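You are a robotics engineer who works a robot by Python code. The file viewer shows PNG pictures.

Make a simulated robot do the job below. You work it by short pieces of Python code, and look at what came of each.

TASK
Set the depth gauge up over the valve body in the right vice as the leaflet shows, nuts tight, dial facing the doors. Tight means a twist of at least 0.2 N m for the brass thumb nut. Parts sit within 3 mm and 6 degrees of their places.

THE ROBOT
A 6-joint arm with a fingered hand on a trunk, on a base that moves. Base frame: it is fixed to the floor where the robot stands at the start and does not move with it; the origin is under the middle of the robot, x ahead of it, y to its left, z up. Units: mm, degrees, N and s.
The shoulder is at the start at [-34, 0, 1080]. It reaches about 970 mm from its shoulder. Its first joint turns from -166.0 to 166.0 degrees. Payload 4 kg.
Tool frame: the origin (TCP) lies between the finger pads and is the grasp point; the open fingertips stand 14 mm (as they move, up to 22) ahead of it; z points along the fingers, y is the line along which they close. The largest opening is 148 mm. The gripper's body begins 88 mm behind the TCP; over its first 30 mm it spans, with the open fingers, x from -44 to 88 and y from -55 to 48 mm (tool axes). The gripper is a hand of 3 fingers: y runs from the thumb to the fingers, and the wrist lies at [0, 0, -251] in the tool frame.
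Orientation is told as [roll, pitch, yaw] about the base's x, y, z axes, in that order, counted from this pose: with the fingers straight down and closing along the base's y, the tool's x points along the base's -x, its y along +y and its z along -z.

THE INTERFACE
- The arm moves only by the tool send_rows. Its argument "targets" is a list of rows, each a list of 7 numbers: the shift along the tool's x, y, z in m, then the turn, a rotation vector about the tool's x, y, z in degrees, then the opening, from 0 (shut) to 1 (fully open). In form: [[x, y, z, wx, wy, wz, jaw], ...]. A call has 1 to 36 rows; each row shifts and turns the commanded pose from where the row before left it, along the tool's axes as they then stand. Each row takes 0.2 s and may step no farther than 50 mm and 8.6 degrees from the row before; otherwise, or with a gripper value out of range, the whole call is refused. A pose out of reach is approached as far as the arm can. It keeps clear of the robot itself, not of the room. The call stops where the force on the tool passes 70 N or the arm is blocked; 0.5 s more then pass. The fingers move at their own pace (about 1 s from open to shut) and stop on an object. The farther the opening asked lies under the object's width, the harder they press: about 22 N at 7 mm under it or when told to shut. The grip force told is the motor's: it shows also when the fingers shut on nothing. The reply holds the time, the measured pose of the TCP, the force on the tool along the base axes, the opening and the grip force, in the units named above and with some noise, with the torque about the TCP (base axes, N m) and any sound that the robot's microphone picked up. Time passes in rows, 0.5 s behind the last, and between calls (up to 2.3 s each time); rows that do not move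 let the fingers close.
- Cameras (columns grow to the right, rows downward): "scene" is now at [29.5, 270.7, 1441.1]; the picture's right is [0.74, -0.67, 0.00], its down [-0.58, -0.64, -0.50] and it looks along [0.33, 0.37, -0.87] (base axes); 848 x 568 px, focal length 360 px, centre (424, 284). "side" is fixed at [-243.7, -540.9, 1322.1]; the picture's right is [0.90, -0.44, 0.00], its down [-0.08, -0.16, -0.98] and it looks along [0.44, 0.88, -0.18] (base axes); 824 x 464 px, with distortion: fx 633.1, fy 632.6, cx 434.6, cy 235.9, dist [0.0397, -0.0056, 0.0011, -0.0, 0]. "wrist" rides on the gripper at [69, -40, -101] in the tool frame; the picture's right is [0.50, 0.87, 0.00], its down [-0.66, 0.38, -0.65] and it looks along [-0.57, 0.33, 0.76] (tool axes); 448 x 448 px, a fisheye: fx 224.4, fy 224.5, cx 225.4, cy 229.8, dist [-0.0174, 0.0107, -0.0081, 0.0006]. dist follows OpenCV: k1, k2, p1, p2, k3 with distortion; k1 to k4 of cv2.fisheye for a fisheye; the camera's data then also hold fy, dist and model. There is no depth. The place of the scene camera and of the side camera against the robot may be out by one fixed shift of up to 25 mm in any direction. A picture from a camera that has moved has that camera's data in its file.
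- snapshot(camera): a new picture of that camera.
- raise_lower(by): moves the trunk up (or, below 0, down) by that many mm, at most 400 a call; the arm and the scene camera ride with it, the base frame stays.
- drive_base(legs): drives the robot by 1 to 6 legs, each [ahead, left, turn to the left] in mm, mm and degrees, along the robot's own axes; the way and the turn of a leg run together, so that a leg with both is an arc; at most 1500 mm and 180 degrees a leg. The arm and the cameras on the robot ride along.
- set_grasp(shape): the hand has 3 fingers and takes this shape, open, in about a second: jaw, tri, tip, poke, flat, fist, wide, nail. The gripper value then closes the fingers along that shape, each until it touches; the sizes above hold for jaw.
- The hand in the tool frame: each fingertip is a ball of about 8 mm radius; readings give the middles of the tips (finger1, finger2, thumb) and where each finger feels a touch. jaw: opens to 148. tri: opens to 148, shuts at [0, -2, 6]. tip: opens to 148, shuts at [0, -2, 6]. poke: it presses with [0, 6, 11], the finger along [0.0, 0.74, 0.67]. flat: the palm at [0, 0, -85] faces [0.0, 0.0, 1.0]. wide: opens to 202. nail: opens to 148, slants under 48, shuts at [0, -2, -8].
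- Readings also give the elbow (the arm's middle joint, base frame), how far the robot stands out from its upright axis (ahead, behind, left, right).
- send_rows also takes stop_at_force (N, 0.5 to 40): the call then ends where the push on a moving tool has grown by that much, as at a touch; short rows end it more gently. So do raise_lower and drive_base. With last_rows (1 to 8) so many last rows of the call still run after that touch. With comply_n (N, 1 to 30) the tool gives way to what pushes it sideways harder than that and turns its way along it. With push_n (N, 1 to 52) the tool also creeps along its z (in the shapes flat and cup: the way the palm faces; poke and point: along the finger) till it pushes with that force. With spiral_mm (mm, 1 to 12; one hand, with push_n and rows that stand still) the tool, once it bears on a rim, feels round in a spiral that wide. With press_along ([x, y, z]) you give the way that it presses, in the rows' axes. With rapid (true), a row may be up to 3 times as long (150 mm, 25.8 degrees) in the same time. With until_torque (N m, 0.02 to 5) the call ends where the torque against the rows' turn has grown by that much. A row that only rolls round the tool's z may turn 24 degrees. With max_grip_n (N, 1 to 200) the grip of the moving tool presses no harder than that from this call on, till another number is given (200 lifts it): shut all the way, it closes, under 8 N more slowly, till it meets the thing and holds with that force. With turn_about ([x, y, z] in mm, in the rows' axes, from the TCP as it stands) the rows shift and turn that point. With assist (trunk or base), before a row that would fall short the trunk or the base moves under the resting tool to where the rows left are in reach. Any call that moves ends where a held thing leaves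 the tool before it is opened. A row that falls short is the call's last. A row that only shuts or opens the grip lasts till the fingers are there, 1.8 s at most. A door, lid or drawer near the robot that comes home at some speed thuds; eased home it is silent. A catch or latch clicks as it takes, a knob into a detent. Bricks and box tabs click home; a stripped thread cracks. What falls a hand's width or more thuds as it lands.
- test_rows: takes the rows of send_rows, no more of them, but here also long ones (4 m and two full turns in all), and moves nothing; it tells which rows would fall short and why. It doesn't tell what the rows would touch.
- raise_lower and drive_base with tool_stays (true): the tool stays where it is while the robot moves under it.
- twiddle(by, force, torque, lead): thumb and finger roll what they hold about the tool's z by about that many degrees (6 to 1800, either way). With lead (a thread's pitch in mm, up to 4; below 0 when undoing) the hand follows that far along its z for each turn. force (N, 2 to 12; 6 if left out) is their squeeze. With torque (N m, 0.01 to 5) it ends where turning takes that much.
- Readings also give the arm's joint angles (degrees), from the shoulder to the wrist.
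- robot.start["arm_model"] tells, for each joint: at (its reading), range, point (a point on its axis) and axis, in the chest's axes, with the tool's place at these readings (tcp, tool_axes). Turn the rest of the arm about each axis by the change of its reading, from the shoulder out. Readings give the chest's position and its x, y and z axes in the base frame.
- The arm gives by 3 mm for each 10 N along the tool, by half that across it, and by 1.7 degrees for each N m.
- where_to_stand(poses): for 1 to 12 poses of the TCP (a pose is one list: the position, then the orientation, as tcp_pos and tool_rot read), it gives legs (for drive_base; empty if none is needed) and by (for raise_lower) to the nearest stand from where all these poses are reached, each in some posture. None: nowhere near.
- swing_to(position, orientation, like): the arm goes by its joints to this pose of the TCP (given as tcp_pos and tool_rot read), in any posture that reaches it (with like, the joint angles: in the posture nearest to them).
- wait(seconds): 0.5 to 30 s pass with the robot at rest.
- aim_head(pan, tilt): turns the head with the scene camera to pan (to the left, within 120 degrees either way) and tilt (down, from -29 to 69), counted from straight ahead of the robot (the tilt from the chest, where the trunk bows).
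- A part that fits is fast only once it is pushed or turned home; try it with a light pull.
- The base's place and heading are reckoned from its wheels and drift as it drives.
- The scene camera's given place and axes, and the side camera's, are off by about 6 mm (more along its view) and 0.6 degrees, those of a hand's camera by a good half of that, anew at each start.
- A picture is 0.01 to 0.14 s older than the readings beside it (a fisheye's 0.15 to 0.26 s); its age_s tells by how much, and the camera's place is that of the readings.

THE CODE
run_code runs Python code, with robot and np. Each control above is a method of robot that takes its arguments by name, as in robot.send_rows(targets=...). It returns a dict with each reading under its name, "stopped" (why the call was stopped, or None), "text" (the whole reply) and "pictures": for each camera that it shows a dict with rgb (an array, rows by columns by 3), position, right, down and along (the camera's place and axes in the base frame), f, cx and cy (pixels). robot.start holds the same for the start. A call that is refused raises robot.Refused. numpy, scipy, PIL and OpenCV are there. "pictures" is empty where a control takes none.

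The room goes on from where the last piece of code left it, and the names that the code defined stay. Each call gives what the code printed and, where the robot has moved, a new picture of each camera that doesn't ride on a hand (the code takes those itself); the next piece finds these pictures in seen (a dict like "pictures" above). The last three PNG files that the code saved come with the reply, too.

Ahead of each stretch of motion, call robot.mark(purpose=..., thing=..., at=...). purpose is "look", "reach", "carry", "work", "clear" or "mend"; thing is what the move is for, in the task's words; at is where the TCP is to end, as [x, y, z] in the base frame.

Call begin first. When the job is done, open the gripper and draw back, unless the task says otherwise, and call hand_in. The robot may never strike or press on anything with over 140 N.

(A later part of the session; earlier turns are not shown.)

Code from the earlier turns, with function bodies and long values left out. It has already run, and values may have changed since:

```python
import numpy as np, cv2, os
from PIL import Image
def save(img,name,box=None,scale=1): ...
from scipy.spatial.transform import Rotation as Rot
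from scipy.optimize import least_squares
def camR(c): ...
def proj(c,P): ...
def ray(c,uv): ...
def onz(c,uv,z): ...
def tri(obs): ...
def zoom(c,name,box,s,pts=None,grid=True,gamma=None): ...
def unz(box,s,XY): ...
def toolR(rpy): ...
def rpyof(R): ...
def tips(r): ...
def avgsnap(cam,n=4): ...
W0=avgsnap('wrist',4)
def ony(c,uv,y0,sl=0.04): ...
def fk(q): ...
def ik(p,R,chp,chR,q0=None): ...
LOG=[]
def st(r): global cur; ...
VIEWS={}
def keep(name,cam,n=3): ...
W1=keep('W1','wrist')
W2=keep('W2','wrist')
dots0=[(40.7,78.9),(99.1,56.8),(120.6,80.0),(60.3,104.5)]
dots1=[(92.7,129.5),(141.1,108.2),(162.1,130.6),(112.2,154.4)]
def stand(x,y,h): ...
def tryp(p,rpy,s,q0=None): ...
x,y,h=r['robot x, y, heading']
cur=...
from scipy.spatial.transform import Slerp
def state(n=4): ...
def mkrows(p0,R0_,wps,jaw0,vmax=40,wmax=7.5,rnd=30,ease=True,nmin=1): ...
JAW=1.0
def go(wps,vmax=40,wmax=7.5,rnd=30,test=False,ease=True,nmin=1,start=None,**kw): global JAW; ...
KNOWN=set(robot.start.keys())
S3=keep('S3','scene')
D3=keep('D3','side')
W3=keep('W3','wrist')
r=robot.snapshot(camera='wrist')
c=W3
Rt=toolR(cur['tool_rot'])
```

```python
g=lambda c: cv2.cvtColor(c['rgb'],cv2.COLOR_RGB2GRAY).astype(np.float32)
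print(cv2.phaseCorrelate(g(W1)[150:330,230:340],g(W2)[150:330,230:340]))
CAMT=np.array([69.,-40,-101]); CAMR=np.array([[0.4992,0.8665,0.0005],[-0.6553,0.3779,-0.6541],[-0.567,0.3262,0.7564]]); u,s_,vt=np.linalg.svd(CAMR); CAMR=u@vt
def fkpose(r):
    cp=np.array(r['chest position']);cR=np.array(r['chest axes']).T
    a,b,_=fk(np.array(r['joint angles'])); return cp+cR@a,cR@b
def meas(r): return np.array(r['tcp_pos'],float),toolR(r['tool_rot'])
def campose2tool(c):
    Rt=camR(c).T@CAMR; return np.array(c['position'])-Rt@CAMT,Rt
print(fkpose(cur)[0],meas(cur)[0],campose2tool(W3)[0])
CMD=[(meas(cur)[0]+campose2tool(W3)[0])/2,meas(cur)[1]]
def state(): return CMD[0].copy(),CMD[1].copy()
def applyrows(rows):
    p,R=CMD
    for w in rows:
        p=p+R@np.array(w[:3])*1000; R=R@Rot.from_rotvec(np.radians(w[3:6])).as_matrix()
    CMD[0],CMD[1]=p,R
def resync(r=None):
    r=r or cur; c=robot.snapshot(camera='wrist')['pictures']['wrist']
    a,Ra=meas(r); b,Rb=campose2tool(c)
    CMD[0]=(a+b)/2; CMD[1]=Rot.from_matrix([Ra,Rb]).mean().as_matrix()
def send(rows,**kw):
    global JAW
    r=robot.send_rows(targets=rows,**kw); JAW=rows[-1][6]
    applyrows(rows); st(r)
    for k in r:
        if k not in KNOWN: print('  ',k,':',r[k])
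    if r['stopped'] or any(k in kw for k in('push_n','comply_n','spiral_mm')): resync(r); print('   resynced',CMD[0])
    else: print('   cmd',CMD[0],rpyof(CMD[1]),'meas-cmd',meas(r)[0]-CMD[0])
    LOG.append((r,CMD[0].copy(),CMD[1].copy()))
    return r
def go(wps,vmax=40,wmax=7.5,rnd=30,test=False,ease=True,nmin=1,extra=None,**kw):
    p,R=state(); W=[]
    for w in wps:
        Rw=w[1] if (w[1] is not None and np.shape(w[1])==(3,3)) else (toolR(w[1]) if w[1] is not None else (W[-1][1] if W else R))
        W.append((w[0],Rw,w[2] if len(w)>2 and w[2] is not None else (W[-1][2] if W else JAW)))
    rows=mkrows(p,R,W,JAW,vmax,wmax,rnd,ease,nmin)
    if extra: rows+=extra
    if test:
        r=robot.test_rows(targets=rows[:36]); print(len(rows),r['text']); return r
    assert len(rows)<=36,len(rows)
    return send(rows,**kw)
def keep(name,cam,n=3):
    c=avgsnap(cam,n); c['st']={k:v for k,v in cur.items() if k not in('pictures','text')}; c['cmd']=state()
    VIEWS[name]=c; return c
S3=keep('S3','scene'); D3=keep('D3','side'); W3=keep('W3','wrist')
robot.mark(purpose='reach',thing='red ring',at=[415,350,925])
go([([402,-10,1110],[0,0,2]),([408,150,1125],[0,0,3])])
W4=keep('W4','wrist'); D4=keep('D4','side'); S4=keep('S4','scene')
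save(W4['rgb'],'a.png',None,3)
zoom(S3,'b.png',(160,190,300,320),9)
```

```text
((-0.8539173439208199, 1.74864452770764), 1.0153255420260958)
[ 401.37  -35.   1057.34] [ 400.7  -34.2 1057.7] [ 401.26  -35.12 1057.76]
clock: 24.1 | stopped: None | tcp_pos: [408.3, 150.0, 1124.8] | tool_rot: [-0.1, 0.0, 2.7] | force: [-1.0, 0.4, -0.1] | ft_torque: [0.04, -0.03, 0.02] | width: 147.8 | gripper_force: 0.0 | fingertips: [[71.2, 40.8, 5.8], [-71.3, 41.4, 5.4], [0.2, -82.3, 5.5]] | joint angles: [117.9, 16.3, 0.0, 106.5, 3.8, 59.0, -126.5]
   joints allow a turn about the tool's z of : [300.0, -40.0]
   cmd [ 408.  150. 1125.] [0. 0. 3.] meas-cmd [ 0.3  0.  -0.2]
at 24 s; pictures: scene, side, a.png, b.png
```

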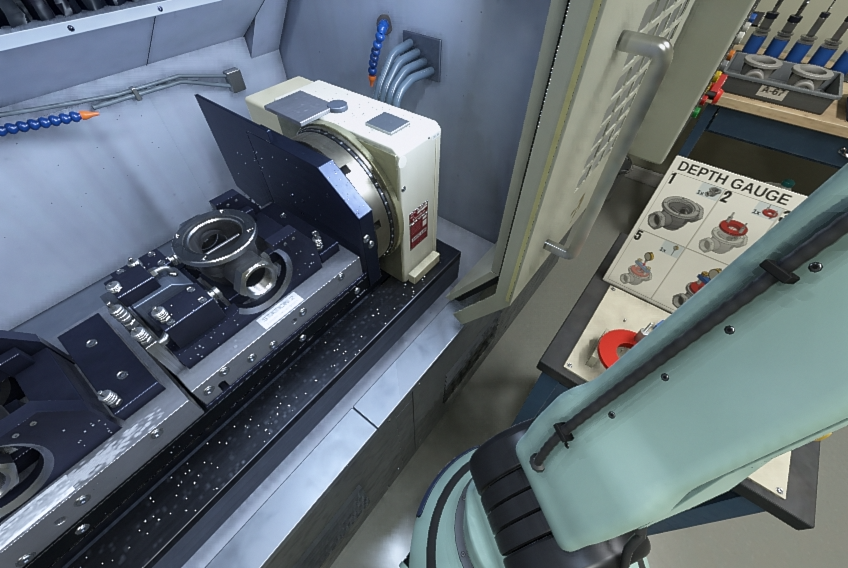

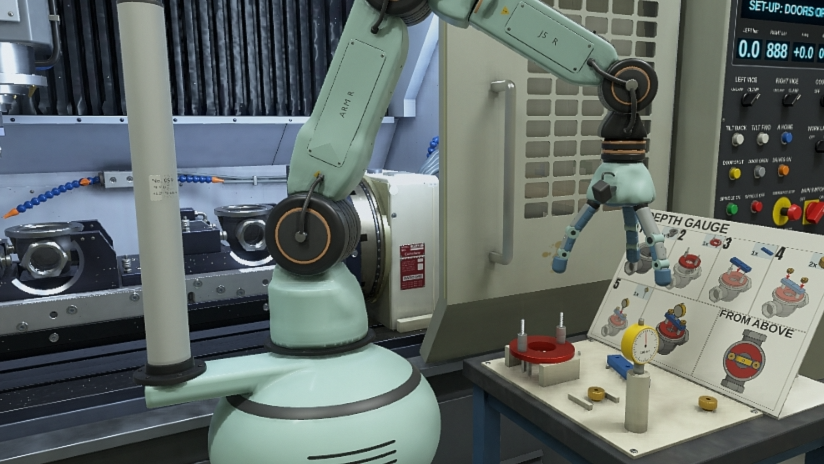

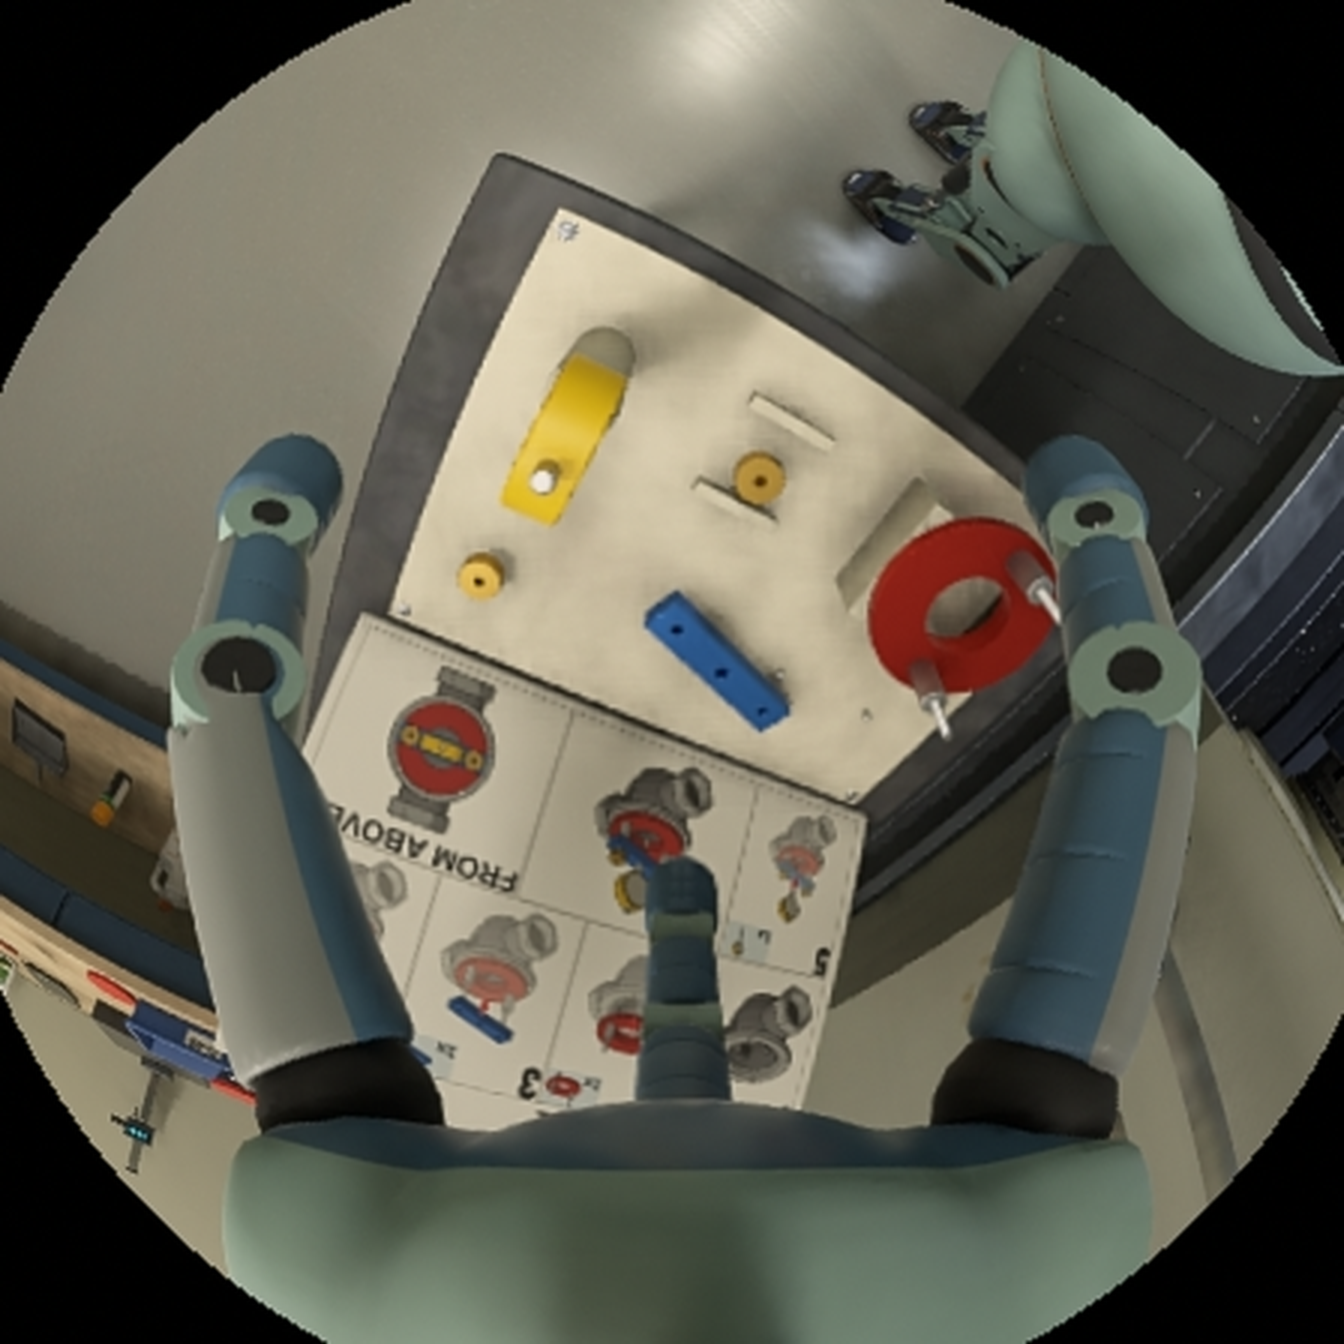

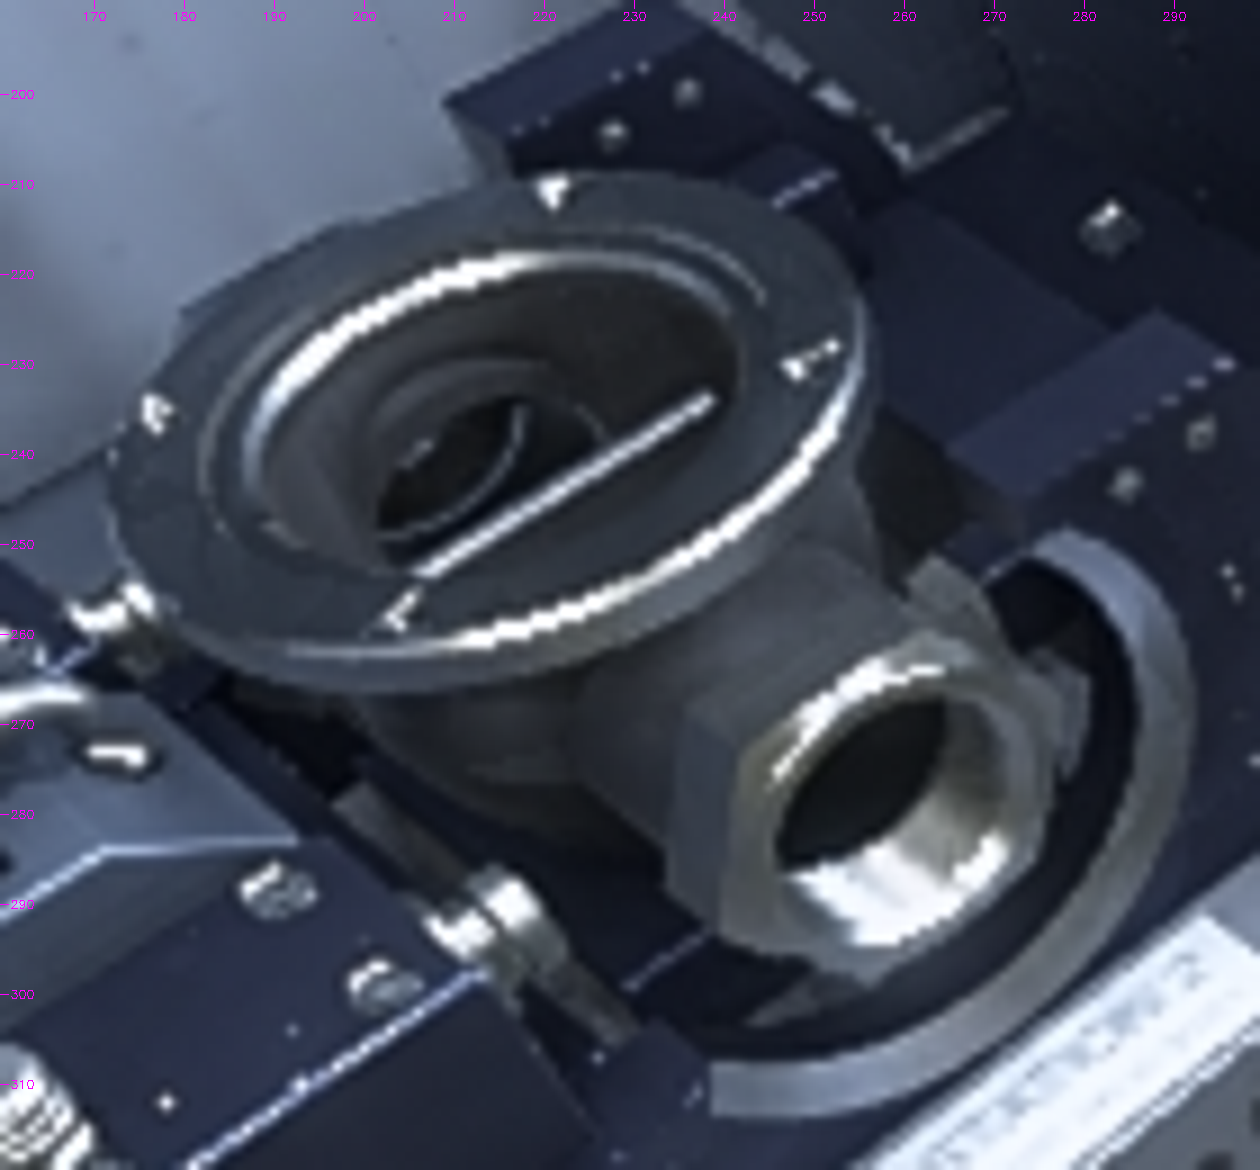

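```python
print(onz(W4,(315.3,245.5),989), onz(W4,(253,160.2),902), onz(W4,(159.5,193.7),902))
go([([413,275,1095],[0,0,3.5])])
W5=keep('W5','wrist'); D5=keep('D5','side')
go([([415,335,1060],[0,0,3.5]),([415,352,1020],[0,0,3.5])])
W6=keep('W6','wrist'); D6=keep('D6','side'); S6=keep('S6','scene')
save(W5['rgb'],'a.png',None,3); save(W6['rgb'],'b.png',None,3)
```

```text
[464.54 357.46 989.  ] [433.86 218.57 902.  ] [570.11 118.54 902.  ]
clock: 25.9 | stopped: None | tcp_pos: [413.0, 276.2, 1095.5] | tool_rot: [0.3, 0.0, 3.6] | force: [-0.1, 0.0, -0.1] | ft_torque: [0.03, 0.0, -0.01] | width: 147.8 | gripper_force: 0.0 | fingertips: [[71.2, 40.8, 5.8], [-71.3, 41.4, 5.4], [0.2, -82.3, 5.5]] | joint angles: [102.2, 11.8, 0.0, 117.2, 4.9, 52.0, -112.8]
   joints allow a turn about the tool's z of : [280.0, -60.0]
   cmd [ 413.  275. 1095.] [0.  0.  3.5] meas-cmd [0.  1.2 0.5]
clock: 27.2 | stopped: None | tcp_pos: [415.6, 353.1, 1020.3] | tool_rot: [0.3, 0.0, 3.6] | force: [0.6, -0.3, -0.8] | ft_torque: [0.0, -0.01, 0.0] | width: 147.8 | gripper_force: 0.0 | fingertips: [[71.2, 40.8, 5.8], [-71.3, 41.4, 5.4], [0.2, -82.3, 5.5]] | joint angles: [90.6, 17.4, 0.0, 123.8, 6.2, 39.2, -102.9]
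   joints allow a turn about the tool's z of : [270.0, -70.0]
   cmd [ 415.  352. 1020.] [0.  0.  3.5] meas-cmd [0.6 1.1 0.3]
at 27 s; pictures: scene, side, a.png, b.png
```

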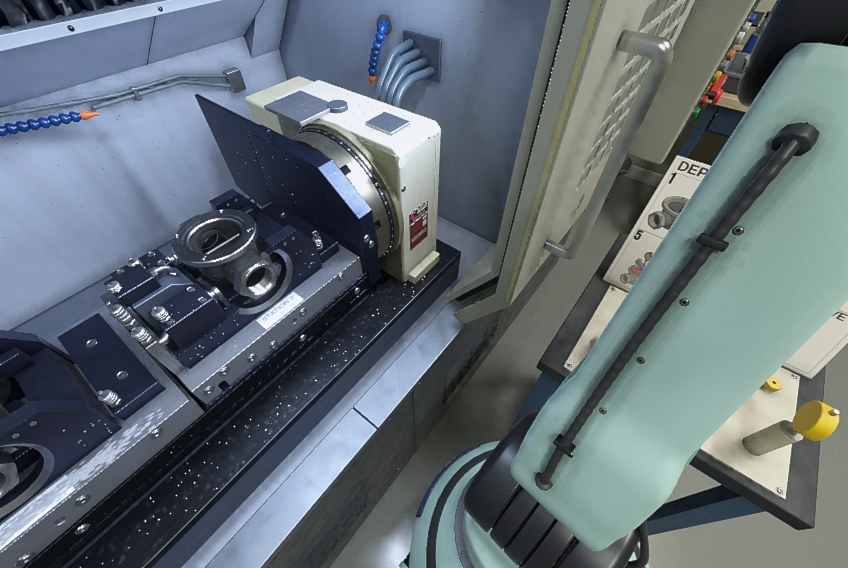

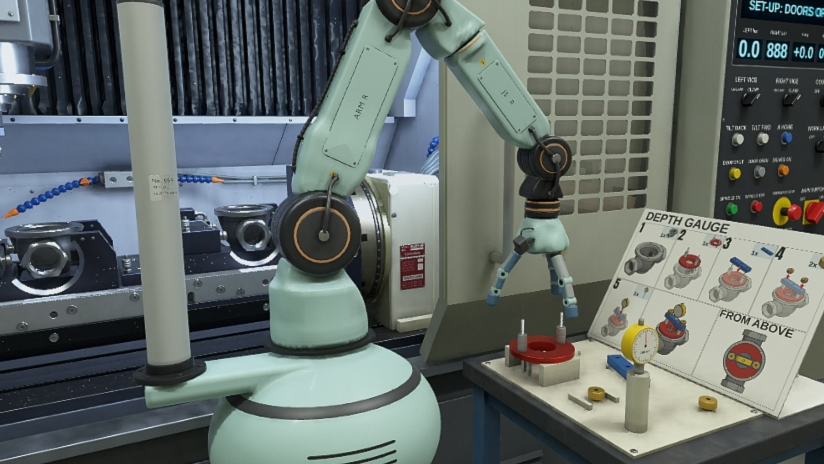

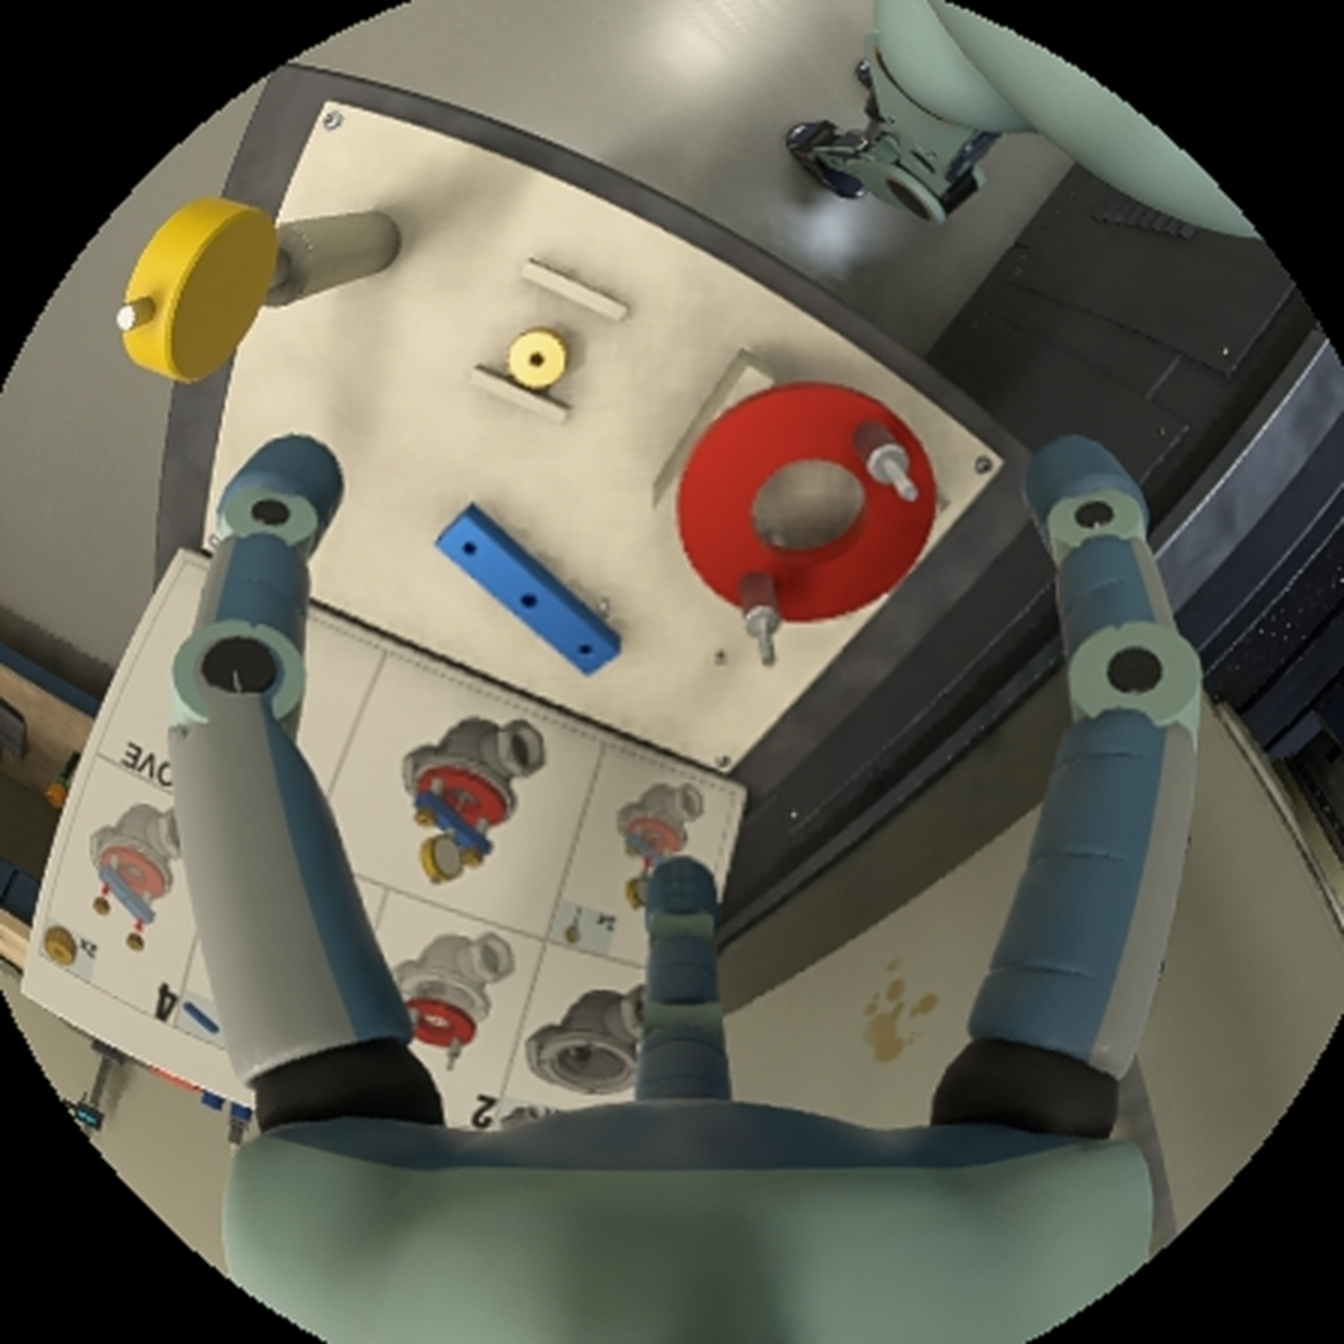

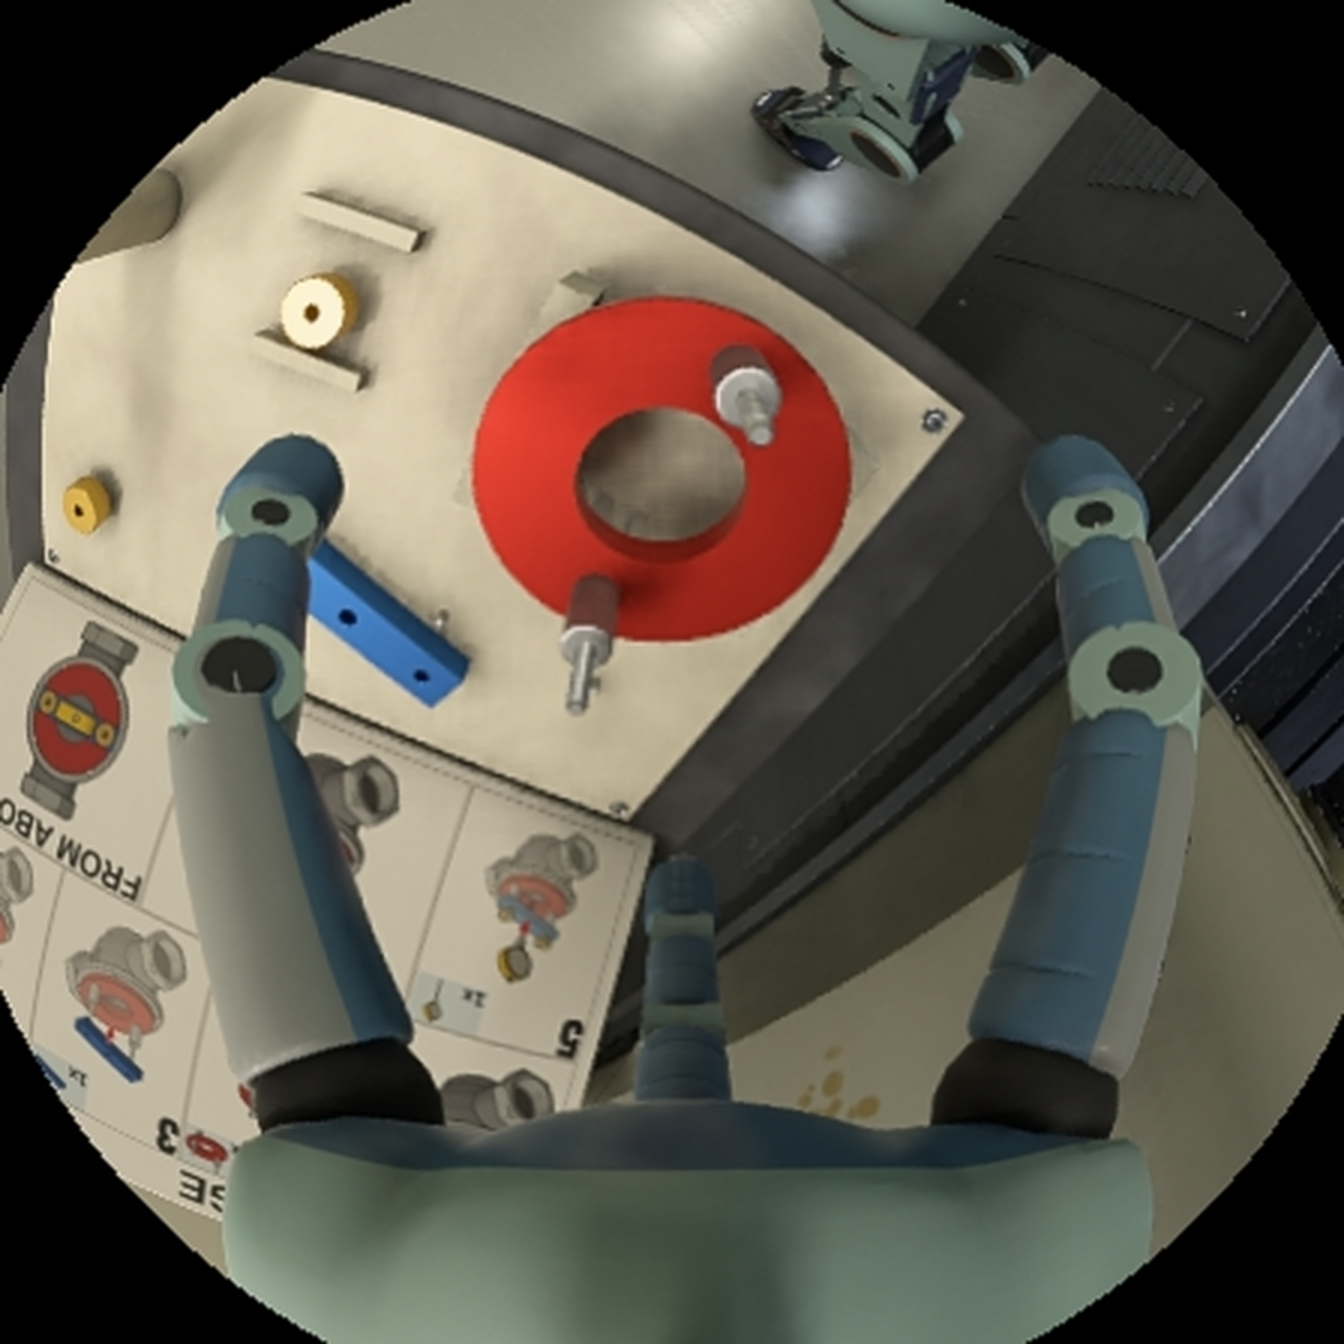

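```python
def blob(c,uv,r=3,dark=True,it=3):
    im=c['rgb'].astype(float).mean(2) if not isinstance(dark,str) else c['rgb'].astype(float)[...,{'r':0,'g':1,'b':2}[dark]]
    u,v=uv
    for i in range(it):
        x0,y0=int(round(u)),int(round(v)); R=int(np.ceil(r))+1
        p=im[y0-R:y0+R+1,x0-R:x0+R+1]; yy,xx=np.mgrid[y0-R:y0+R+1,x0-R:x0+R+1]
        d=np.hypot(xx-u,yy-v); m=d<=r
        if dark is False: p=-p
        bg=np.median(p[(d>r-1)&(d<=r+.7)]); lo=p[m].min()
        w=np.clip((bg-p)/(bg-lo+1e-6)-0.2,0,0.7)*m
        u,v=(w*xx).sum()/w.sum(),(w*yy).sum()/w.sum()
    return (u,v)
def sheet(items,name,h=10,s=8,cols=8):
    tiles=[]
    for lab,c,uv,*rest in items:
        x0,y0=int(round(uv[0]))-h,int(round(uv[1]))-h
        im=np.array(Image.fromarray(c['rgb']).crop((x0,y0,x0+2*h+1,y0+2*h+1)).resize(((2*h+1)*s,)*2,Image.BICUBIC))
        im=np.ascontiguousarray(im)
        for p,col in [(uv,(0,255,0))]+[(q,(255,0,255)) for q in rest]:
            X,Y=int(round((p[0]-x0+.5)*s)),int(round((p[1]-y0+.5)*s))
            cv2.line(im,(X-5,Y),(X+5,Y),col,1);cv2.line(im,(X,Y-5),(X,Y+5),col,1)
        cv2.putText(im,lab,(2,12),0,0.4,(255,0,255),1); cv2.putText(im,'%.1f,%.1f'%tuple(uv),(2,im.shape[0]-4),0,0.4,(255,0,255),1)
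        tiles.append(im)
    while len(tiles)%cols: tiles.append(np.zeros_like(tiles[0]))
    Image.fromarray(np.vstack([np.hstack(tiles[i:i+cols]) for i in range(0,len(tiles),cols)])).save(name)
t3=lambda x,y:((x+.5)/3-.5,(y+.5)/3-.5)
OBS={}
def ob(view,name,uv,mode=None,r=3):
    c=VIEWS[view]
    if mode is not None: uv=blob(c,uv,r,mode)
    OBS[(view,name)]=tuple(uv)
for v,d in {'W4':dict(nA=(759,481),nB=(478,581),h3=(677,629),h2=(721,673),h1=(763,711)),
 'W5':dict(nA=(536,358),h3=(469,548),h2=(529,600),h1=(585,649)),
 'W6':dict(nA=(311,312),nB=(78,511),h2=(347,616),h1=(421,676))}.items():
    for k,p in d.items(): ob(v,k,t3(*p),'r' if k[0]=='n' else 'b',3 if v=='W4' else (4 if k!='nB' else 3))
for v,d in {'W4':dict(sFR=(567,231),sBR=(405,610),sBL=(852,797),cap=(544,481),tF=(946,735)),
 'W5':dict(sFR=(332,120),sFL=(983,464),sBL=(723,761),cap=(127,318),tF=(768,659),tN=(909,493)),
 'W6':dict(sFL=(933,420),sBL=(619,808),sBR=(53,556),tF=(576,707),tN=(761,434))}.items():
    for k,p in d.items(): ob(v,k,t3(*p))
for v,d in {'S0':dict(nA=(626.6,337.0),nB=(727.2,329.0),h1=(619.3,255.0),h2=(635.8,273.4),h3=(652.6,293)),
  'D3':dict(nA=(595.7,389.2),nB=(707.6,398.4),h1=(616.9,356.8),h2=(627.4,366.0)),
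  'S2':dict(nA=(241.7,421.3),nB=(256.9,339.5),h1=(157.5,407.8),h2=(183.1,397.2),h3=(208.3,386.9)),
  'S3':dict(h1=(664,328),h2=(684,344.5),h3=(705,361))}.items():
    for k,p in d.items(): ob(v,k,p,'r' if k[0]=='n' else 'b',2.6)
items=[(v+' '+k,VIEWS[v],uv) for (v,k),uv in OBS.items()]
sheet(items,'a.png')
```

```text
at 27 s; pictures: a.png
```

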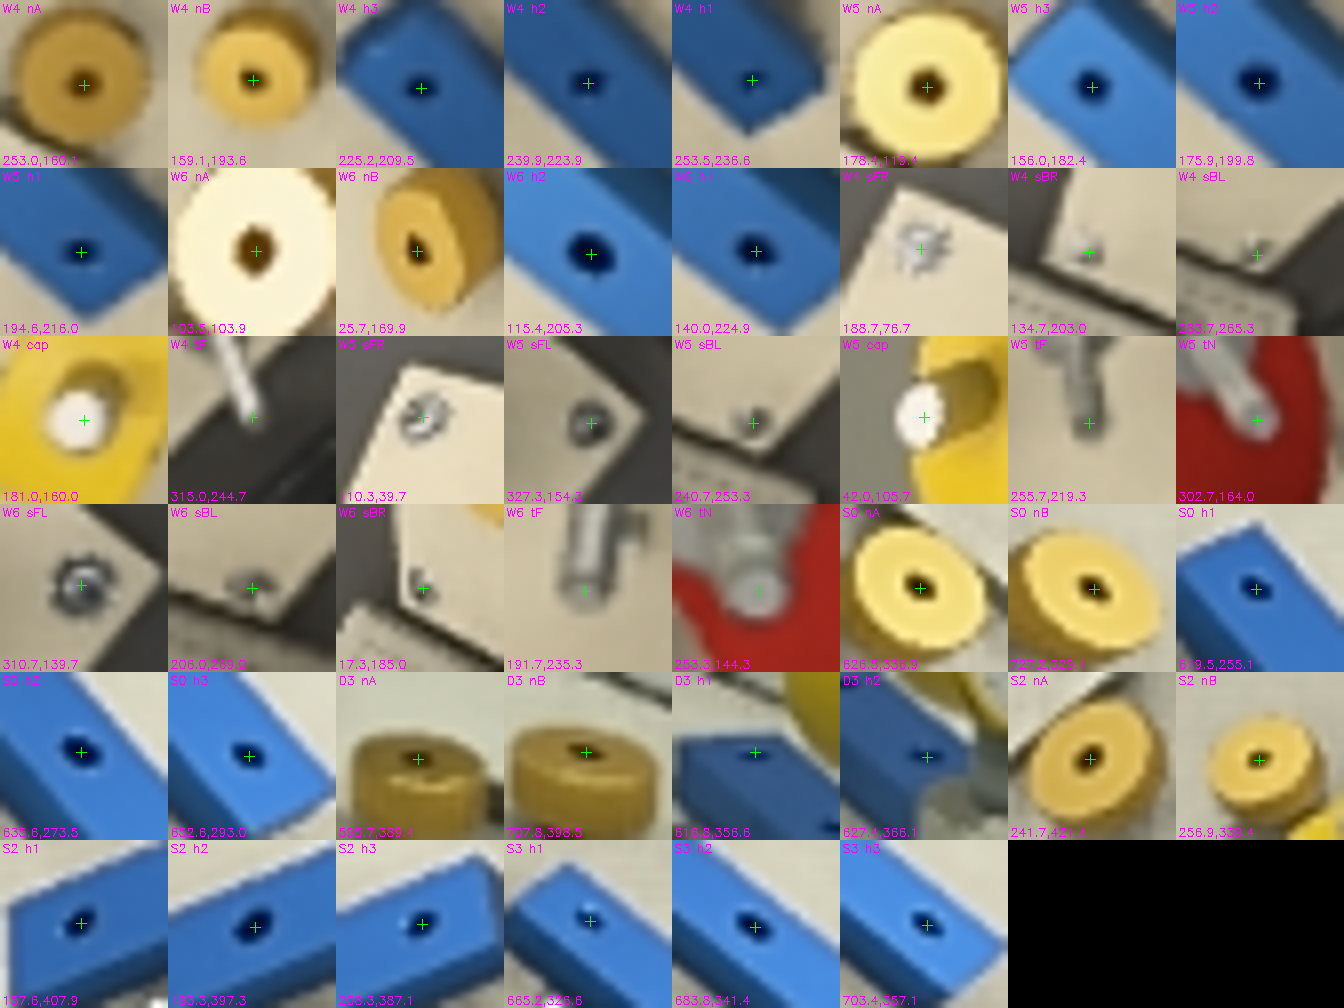

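```python
OBS[('W4','cap')]=(180.3,159.9);OBS[('W5','cap')]=(41.5,105.7);OBS[('W6','tN')]=(253.2,144.8);OBS[('W6','tF')]=(191.5,235.8);OBS[('W5','tN')]=(302.9,164.2)
OBS[('S0','tN')]=(556.6,275.7);OBS[('S0','tF')]=(588.6,242.8);OBS[('D3','tN')]=(522.4,319.2);OBS[('D3','tF')]=(561.2,312.2)
OBS[('S0','cap')]=(764.8,358.3);OBS[('D3','cap')]=(640.6,319.0)
for i,(a,b,c_) in enumerate(zip(dots0,dots1,[(176.9,235.3),(220.9,210.7),(248.3,230.0),(203.8,258)])):
    OBS[('S0','d%d'%i)]=a;OBS[('S1','d%d'%i)]=b;OBS[('S3','d%d'%i)]=c_
for k,(a,b) in {'b1':((80.5,257.3),(180.1,291.2)),'b2':((97.3,239.5),(197.5,283.3)),'b3':((135.7,231.2),(220.4,289.5)),'b4':((164.0,221.8),(240.3,292.2)),'b5':((249.5,156.6),(318.7,269.2))}.items():
    OBS[('S0',k)]=a;OBS[('D3',k)]=b
OLD={'S0','S1','S2','W0','W1','W2'}
def rv(x): return Rot.from_rotvec(np.radians(x)).as_matrix()
def toolpose(c):
    a,Ra=meas(c['st']); b,Rb=campose2tool(c); f,Rf=fkpose(c['st'])
    return (a+b)/2,Rot.from_matrix([Ra,Rb]).mean().as_matrix()
def setcam(c,pos,R):
    d=dict(c); d['position']=pos; d['right'],d['down'],d['along']=R; return d
PAR=dict(wt=np.zeros(3),wr=np.zeros(3),st=np.zeros(3),sr=np.zeros(3),sh=np.zeros(3),dt=np.zeros(3),dr=np.zeros(3),fr=np.zeros(3))
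SIG=dict(wt=2.5,wr=.3,st=5,sr=.5,sh=15,dt=5,dr=.5,fr=np.array([20,20,2]))
def wcam_tool(par=None):
    par=par or PAR
    return setcam(W0,CAMT+par['wt'],rv(par['wr'])@CAMR)
def cal(name,par=None,dv=None):
    par=par or PAR; c=VIEWS[name]
    dv=DV.get(name,np.zeros(6)) if dv is None else dv
    if name[0]=='W':
        if 'tp' not in c: c['tp']=toolpose(c)
        p,R=c['tp']; p=p+dv[:3]; R=rv(dv[3:])@R
        pos=p+R@(CAMT+par['wt']); Rc=rv(par['wr'])@CAMR@R.T
    elif name[0]=='S':
        Rc=camR(c); pos=c['position']+Rc.T@par['st']+par['sh']+dv[:3]; Rc=rv(par['sr'])@Rc@rv(dv[3:]).T
    else:
        Rc=camR(VIEWS['D0']); pos=VIEWS['D0']['position']+par['dt']+par['sh']; Rc=rv(par['dr'])@Rc
    if name in OLD or name[0]=='D':
        Rz=rv([0,0,par['fr'][2]]); c0=np.array([400,0,0.]); pos=Rz@(pos-c0)+c0+[par['fr'][0],par['fr'][1],0]; Rc=Rc@Rz.T
    return setcam(c,pos,Rc)
DV={};PTS={}
EXTRA=[]
def ba(verbose=True):
    global PTS
    names=sorted({k for v,k in OBS}); names=[k for k in names if sum(1 for o in OBS if o[1]==k)>=2]
    views=sorted({v for v,k in OBS if v[0]!='D'})
    for k in names:
        if k not in PTS: PTS[k]=tri([(cal(v),uv) for (v,kk),uv in OBS.items() if kk==k])[0]
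    pk=list(PAR)
    x0=np.concatenate([PAR[k] for k in pk]+[DV.get(v,np.zeros(6)) for v in views]+[PTS[k] for k in names])
    byv={}
    for (v,k),uv in OBS.items():
        if k in names: byv.setdefault(v,[]).append((names.index(k),uv))
    def unpack(x):
        par={k:x[3*i:3*i+3] for i,k in enumerate(pk)}; o=3*len(pk)
        dv={v:x[o+6*i:o+6*i+6] for i,v in enumerate(views)}; o+=6*len(views)
        return par,dv,x[o:].reshape(-1,3)
    def f(x,show=False):
        par,dv,P=unpack(x); res=[par[k]/SIG[k] for k in pk]
        for v in views: res.append(dv[v]/np.array([.5,.5,.5,.08,.08,.08]))
        for v,L in byv.items():
            c=cal(v,par,dv.get(v)); e=proj(c,P[[i for i,_ in L]])-np.array([uv for _,uv in L])
            sg=np.array([0.25 if names[i][0] in 'nh' else 0.5 for i,_ in L])[:,None]
            res.append((e/sg).ravel())
            if show: print(v,' '.join('%s(%.1f,%.1f)'%(names[i],*ee) for (i,_),ee in zip(L,e)))
        for g_ in EXTRA: 
            e=g_(par,dv,dict(zip(names,P))); res.append(np.ravel(e))
            if show: print('extra',np.ravel(e))
        return np.concatenate(res)
    s=least_squares(f,x0,loss='soft_l1',f_scale=2.0,x_scale='jac',max_nfev=40)
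    par,dv,P=unpack(s.x); PAR.update(par); DV.update(dv); PTS.update(dict(zip(names,P)))
    cov=np.linalg.pinv(s.jac.T@s.jac); sd=np.sqrt(np.diag(cov)); sp,_,sP=unpack(sd)
    if verbose:
        f(s.x,True)
        for k in pk: print(k,PAR[k],'+-',sp[k])
        for k,e in zip(names,sP): print(k,PTS[k],'+-',e)
ba()
zoom(D6,'a.png',(480,260,590,330),12,proj(cal('D6'),tips(D6['st'])))
zoom(W6,'b.png',(40,110,410,330),3.5,proj(wcam_tool(),np.array(cur['fingertips'])))
```

```text
W4 nA(-0.1,0.0) nB(0.1,-0.2) h3(-0.1,0.1) h2(0.0,-0.0) h1(0.0,0.1) sFR(0.1,-0.2) sBR(0.0,-0.1) sBL(-0.0,-0.4) cap(0.1,0.1) tF(0.0,0.1)
W5 nA(-0.1,0.0) h3(0.1,-0.0) h2(0.0,-0.1) h1(0.0,-0.0) sFR(-0.1,0.2) sFL(-0.2,0.2) sBL(0.1,0.2) cap(-0.0,-0.2) tF(-0.0,0.5) tN(-0.3,-0.0)
W6 nA(-0.0,-0.0) nB(-0.1,0.0) h2(0.0,0.0) h1(0.0,0.1) sFL(0.1,-0.1) sBL(-0.0,0.1) sBR(-0.0,0.1) tF(0.1,-0.4) tN(0.1,0.0)
S0 nA(-0.2,0.0) nB(-0.0,-0.1) h1(0.1,0.1) h2(0.0,0.0) h3(0.0,0.1) tN(-0.0,0.1) tF(0.2,0.0) cap(-0.0,-0.2) d0(0.1,-0.2) d1(-0.1,0.1) d2(0.0,-0.0) d3(-0.0,0.1) b1(-0.0,0.0) b2(0.0,-0.0) b3(-0.1,0.0) b4(0.0,-0.0) b5(-0.1,0.0)
D3 nA(0.0,-0.1) nB(0.1,0.0) h1(-0.1,0.2) h2(0.1,-0.1) tN(-0.3,-0.2) tF(-0.1,0.0) cap(0.3,0.0) b1(0.0,0.0) b2(-0.1,-0.0) b3(0.1,0.1) b4(-0.0,-0.0) b5(0.1,0.0)
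S2 nA(0.0,0.1) nB(0.1,-0.0) h1(-0.0,-0.0) h2(0.1,-0.1) h3(-0.1,0.1)
S3 h1(0.1,-0.0) h2(-0.1,-0.1) h3(0.0,0.1) d0(-0.0,0.1) d1(0.0,-0.0) d2(-0.0,0.1) d3(0.0,-0.1)
S1 d0(-0.0,0.1) d1(0.1,-0.1) d2(0.0,-0.1) d3(-0.0,0.0)
wt [ 0.46 -0.06  0.15] +- [2.49 2.47 2.47]
wr [0.18 0.19 0.07] +- [0.16 0.16 0.17]
st [2.63 1.02 2.94] +- [1.76 2.78 3.58]
sr [ 0.11 -0.25  0.14] +- [0.17 0.15 0.16]
sh [18.67  1.99  5.25] +- [3.82 3.51 4.86]
dt [ 1.12 -3.03  4.22] +- [3.28 2.91 4.25]
dr [ 0.12  0.08 -0.13] +- [0.2  0.19 0.16]
fr [2.51 5.79 0.79] +- [2.72 1.85 0.13]
b1 [-141.28  855.29  978.97] +- [3.71 5.55 4.07]
b2 [-106.41  857.54  991.6 ] +- [3.64 5.62 4.07]
b3 [-60.8  859.87 971.68] +- [3.56 5.59 4.14]
b4 [-19.81 863.22 959.91] +- [3.51 5.59 4.18]
b5 [159.64 872.83 990.87] +- [3.53 5.73 4.12]
cap [ 423.28  114.57 1052.48] +- [2.62 2.59 2.63]
d0 [ -26.23 1040.3  1130.12] +- [3.86 7.05 4.62]
d1 [  57.06 1046.01 1129.73] +- [3.84 7.02 4.6 ]
d2 [  61.2   963.04 1128.97] +- [3.64 6.17 4.38]
d3 [ -22.3   956.86 1129.41] +- [3.69 6.19 4.4 ]
h1 [562.57 313.72 903.41] +- [2.81 2.71 2.85]
h2 [550.89 272.77 902.59] +- [2.78 2.7  2.82]
h3 [538.37 231.73 902.62] +- [2.83 2.69 2.91]
nA [434.17 216.28 903.47] +- [2.65 2.62 2.72]
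nB [569.26 116.1  903.58] +- [2.82 2.76 2.78]
sBL [605.47 440.08 890.01] +- [4.08 3.5  4.19]
sBR [625.93  81.26 887.94] +- [3.48 3.03 3.44]
sFL [355.27 425.06 890.15] +- [ 2.72  5.91 10.08]
sFR [375.69  66.41 886.09] +- [2.78 2.84 4.03]
tF [463.52 351.93 990.63] +- [2.73 2.64 2.79]
tN [377.59 347.3  991.14] +- [2.6 2.6 2.8]
at 27 s; pictures: a.png, b.png
```

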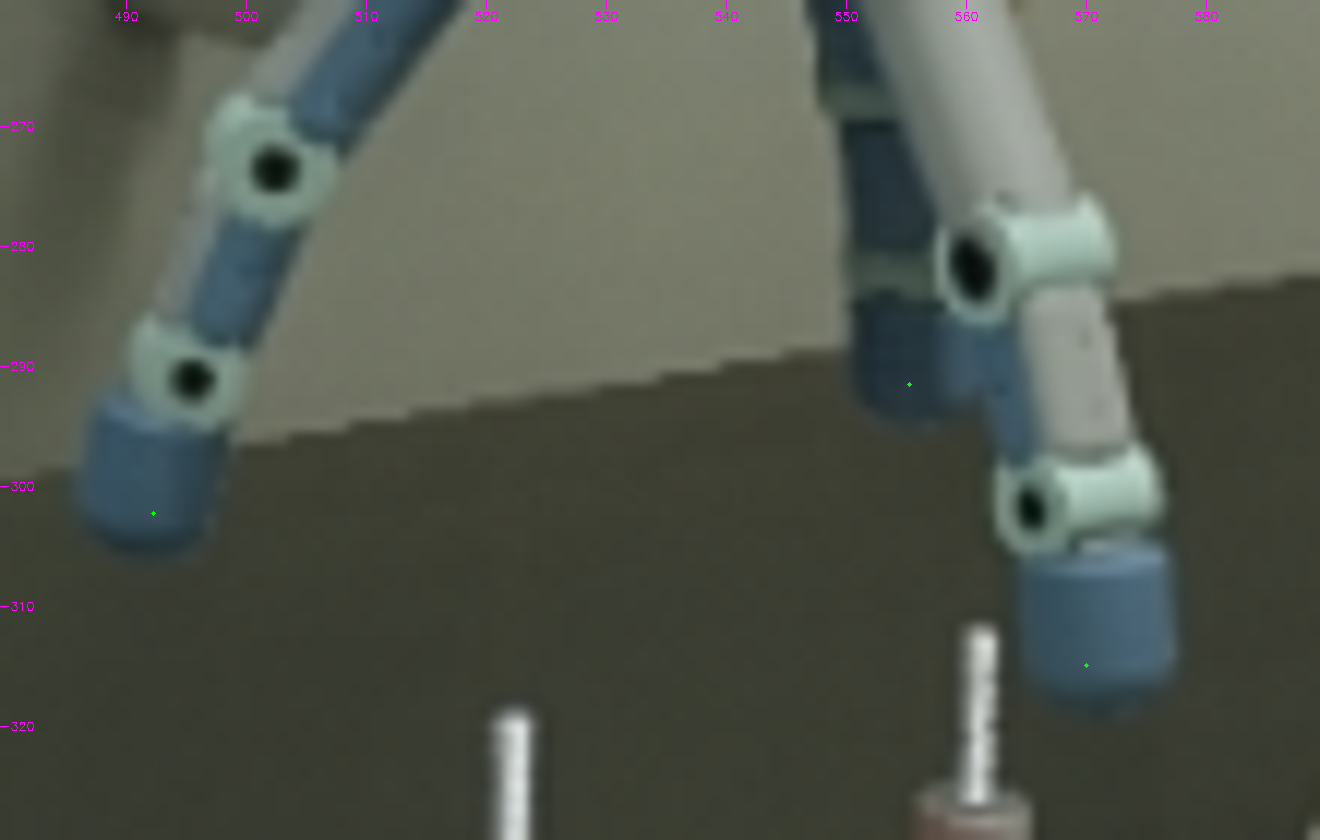

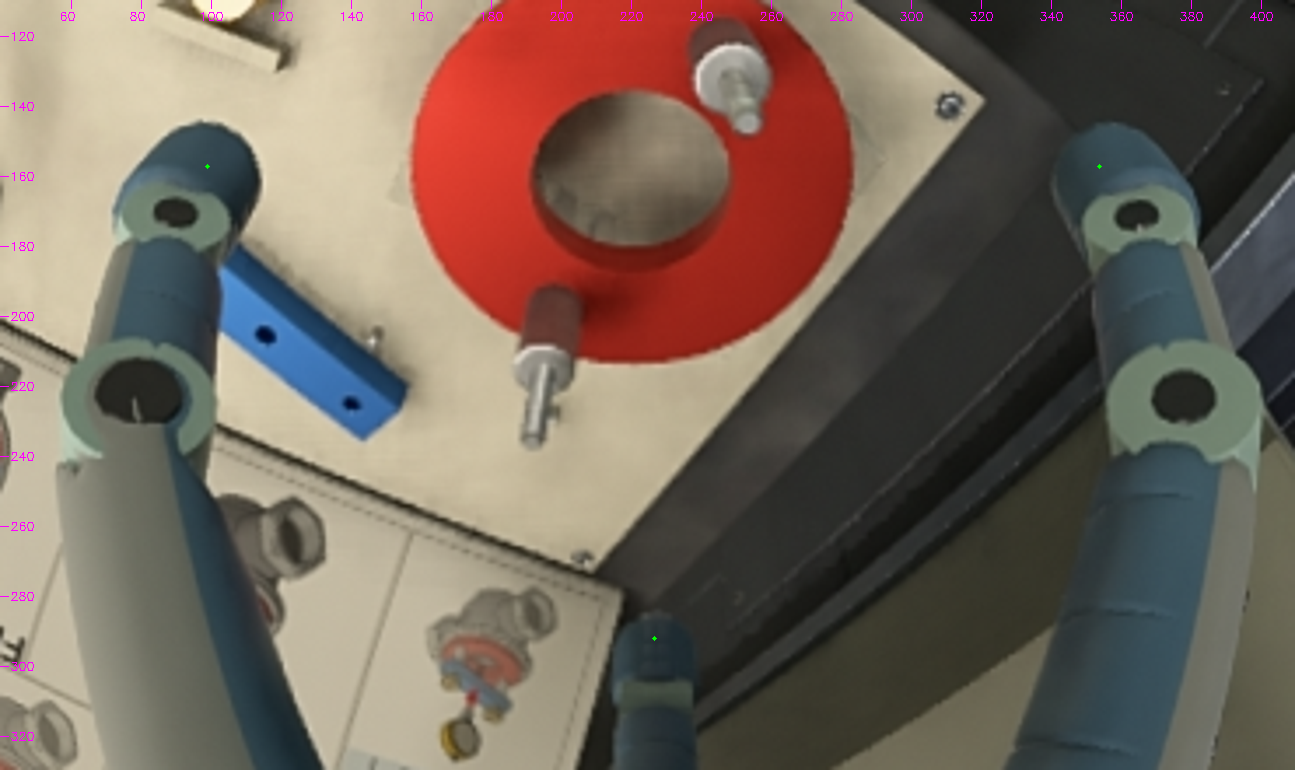

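```python
from scipy.ndimage import map_coordinates, gaussian_filter
def chan(c,kind):
    a=c['rgb'].astype(float)
    if kind=='gray': return a.mean(2)
    if kind=='red': return a[...,1]*-1.0
    if kind=='rg': return a[...,0]-a[...,1]
    if kind=='blue': return a[...,2]-a[...,0]
    if kind=='yel': return a[...,0]-a[...,2]
    if kind in'rgb': return a[...,'rgb'.index(kind)]
def edges(c,uv,nrm,kind,sign=0,w=2.5,thr=4):
    im=gaussian_filter(chan(c,kind),0.5); t=np.arange(-w,w+.01,0.1); out=[];ok=[]
    for p,n in zip(uv,nrm):
        q=p[None]+t[:,None]*n[None]
        g_=map_coordinates(im,[(q+.5*n)[:,1],(q+.5*n)[:,0]],order=3,mode='nearest',prefilter=False)-map_coordinates(im,[(q-.5*n)[:,1],(q-.5*n)[:,0]],order=3,mode='nearest',prefilter=False)
        g_=g_*sign if sign else np.abs(g_); i=np.argmax(g_)
        out.append(q[i]); ok.append(0<i<len(t)-1 and g_[i]>thr)
    return np.array(out),np.array(ok)
def circ(cen,r,ang,R=None):
    a=np.radians(ang); P=np.stack([r*np.cos(a),r*np.sin(a),0*a],1)
    return np.array(cen)+(P if R is None else P@R.T)
def fitcurves(x0,model,specs,it=3,w=2.5,prior=None,show=None):
    """specs: (cam,key,params t,kind,sign); model(x,key,t)->3D pts; normal = image normal, left of the tangent"""
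    x=np.array(x0,float)
    for k in range(it):
        D=[]
        for c,key,t,kind,sign in specs:
            t=np.array(t,float); uv=proj(c,model(x,key,t)); tg=proj(c,model(x,key,t+1e-2))-uv; tg/=np.linalg.norm(tg,axis=1)[:,None]
            n=np.stack([-tg[:,1],tg[:,0]],1)
            e,ok=edges(c,uv,n,kind,sign,w if k<it-1 else min(w,1.5)); D.append((c,key,t[ok],e[ok],n[ok]))
        def f(x,sep=False):
            r=[((proj(c,model(x,key,t))-e)*n).sum(1)/0.3 for c,key,t,e,n in D if len(t)]
            if sep: return r
            return np.concatenate(r+([np.ravel(prior(x))] if prior else []))
        s=least_squares(f,x,loss='soft_l1'); x=s.x
    sd=np.sqrt(np.diag(np.linalg.pinv(s.jac.T@s.jac)))
    print('fit',x,'+-',sd,[ '%d:%.2f'%(len(r),np.median(np.abs(r))*.3) for r in f(x,True)])
    return x,D
def ringmodel(x,key,t): return circ(x[:3],x[3] if key=='o' else x[4],t)
A=np.arange(0,360,5.)
sp=[]
for v in('W4','W5','W6','S0','S2','S3'):
    c=cal(v); b=np.degrees(np.arctan2(349.6-c['position'][1],420.5-c['position'][0]))
    far=A[np.abs((A-b+180)%360-180)<85]; near=A[np.abs((A-b)%360-180)<70]
    if v=='W6': far=A[np.abs((A-b+180)%360-180)<130]
    sp+=[(c,'o',far,'g',0),(c,'i',near,'g',0),(c,'i',far[np.abs((far-b+180)%360-180)<60],'r',0)]
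xr,Dd=fitcurves([420.5,349.6,932,56,24],ringmodel,sp,it=4,w=3)
zoom(W6,'a.png',(140,85,300,245),8,np.vstack([proj(cal('W6'),ringmodel(xr,k,A)) for k in'oi']))
zoom(D3,'b.png',(495,305,605,395),12,np.vstack([proj(cal('D3'),circ(xr[:3]-[0,0,dz],xr[3],A)) for dz in(0,8)]))
print((PTS['tF']+PTS['tN'])/2,PTS['tF']-PTS['tN'])
```

```text
fit [420.42 349.64 934.88  57.46  25.94] +- [0.07 0.05 0.13 0.05 0.04] ['31:0.20', '28:0.09', '17:0.20', '33:0.20', '28:0.21', '17:0.20', '51:0.10', '27:0.21', '24:0.10', '32:0.10', '22:0.54', '24:0.10', '34:0.20', '24:0.19', '23:0.09', '31:0.10', '27:0.50', '24:0.10']
[420.56 349.62 990.89] [85.93  4.63 -0.51]
at 27 s; pictures: a.png, b.png
```

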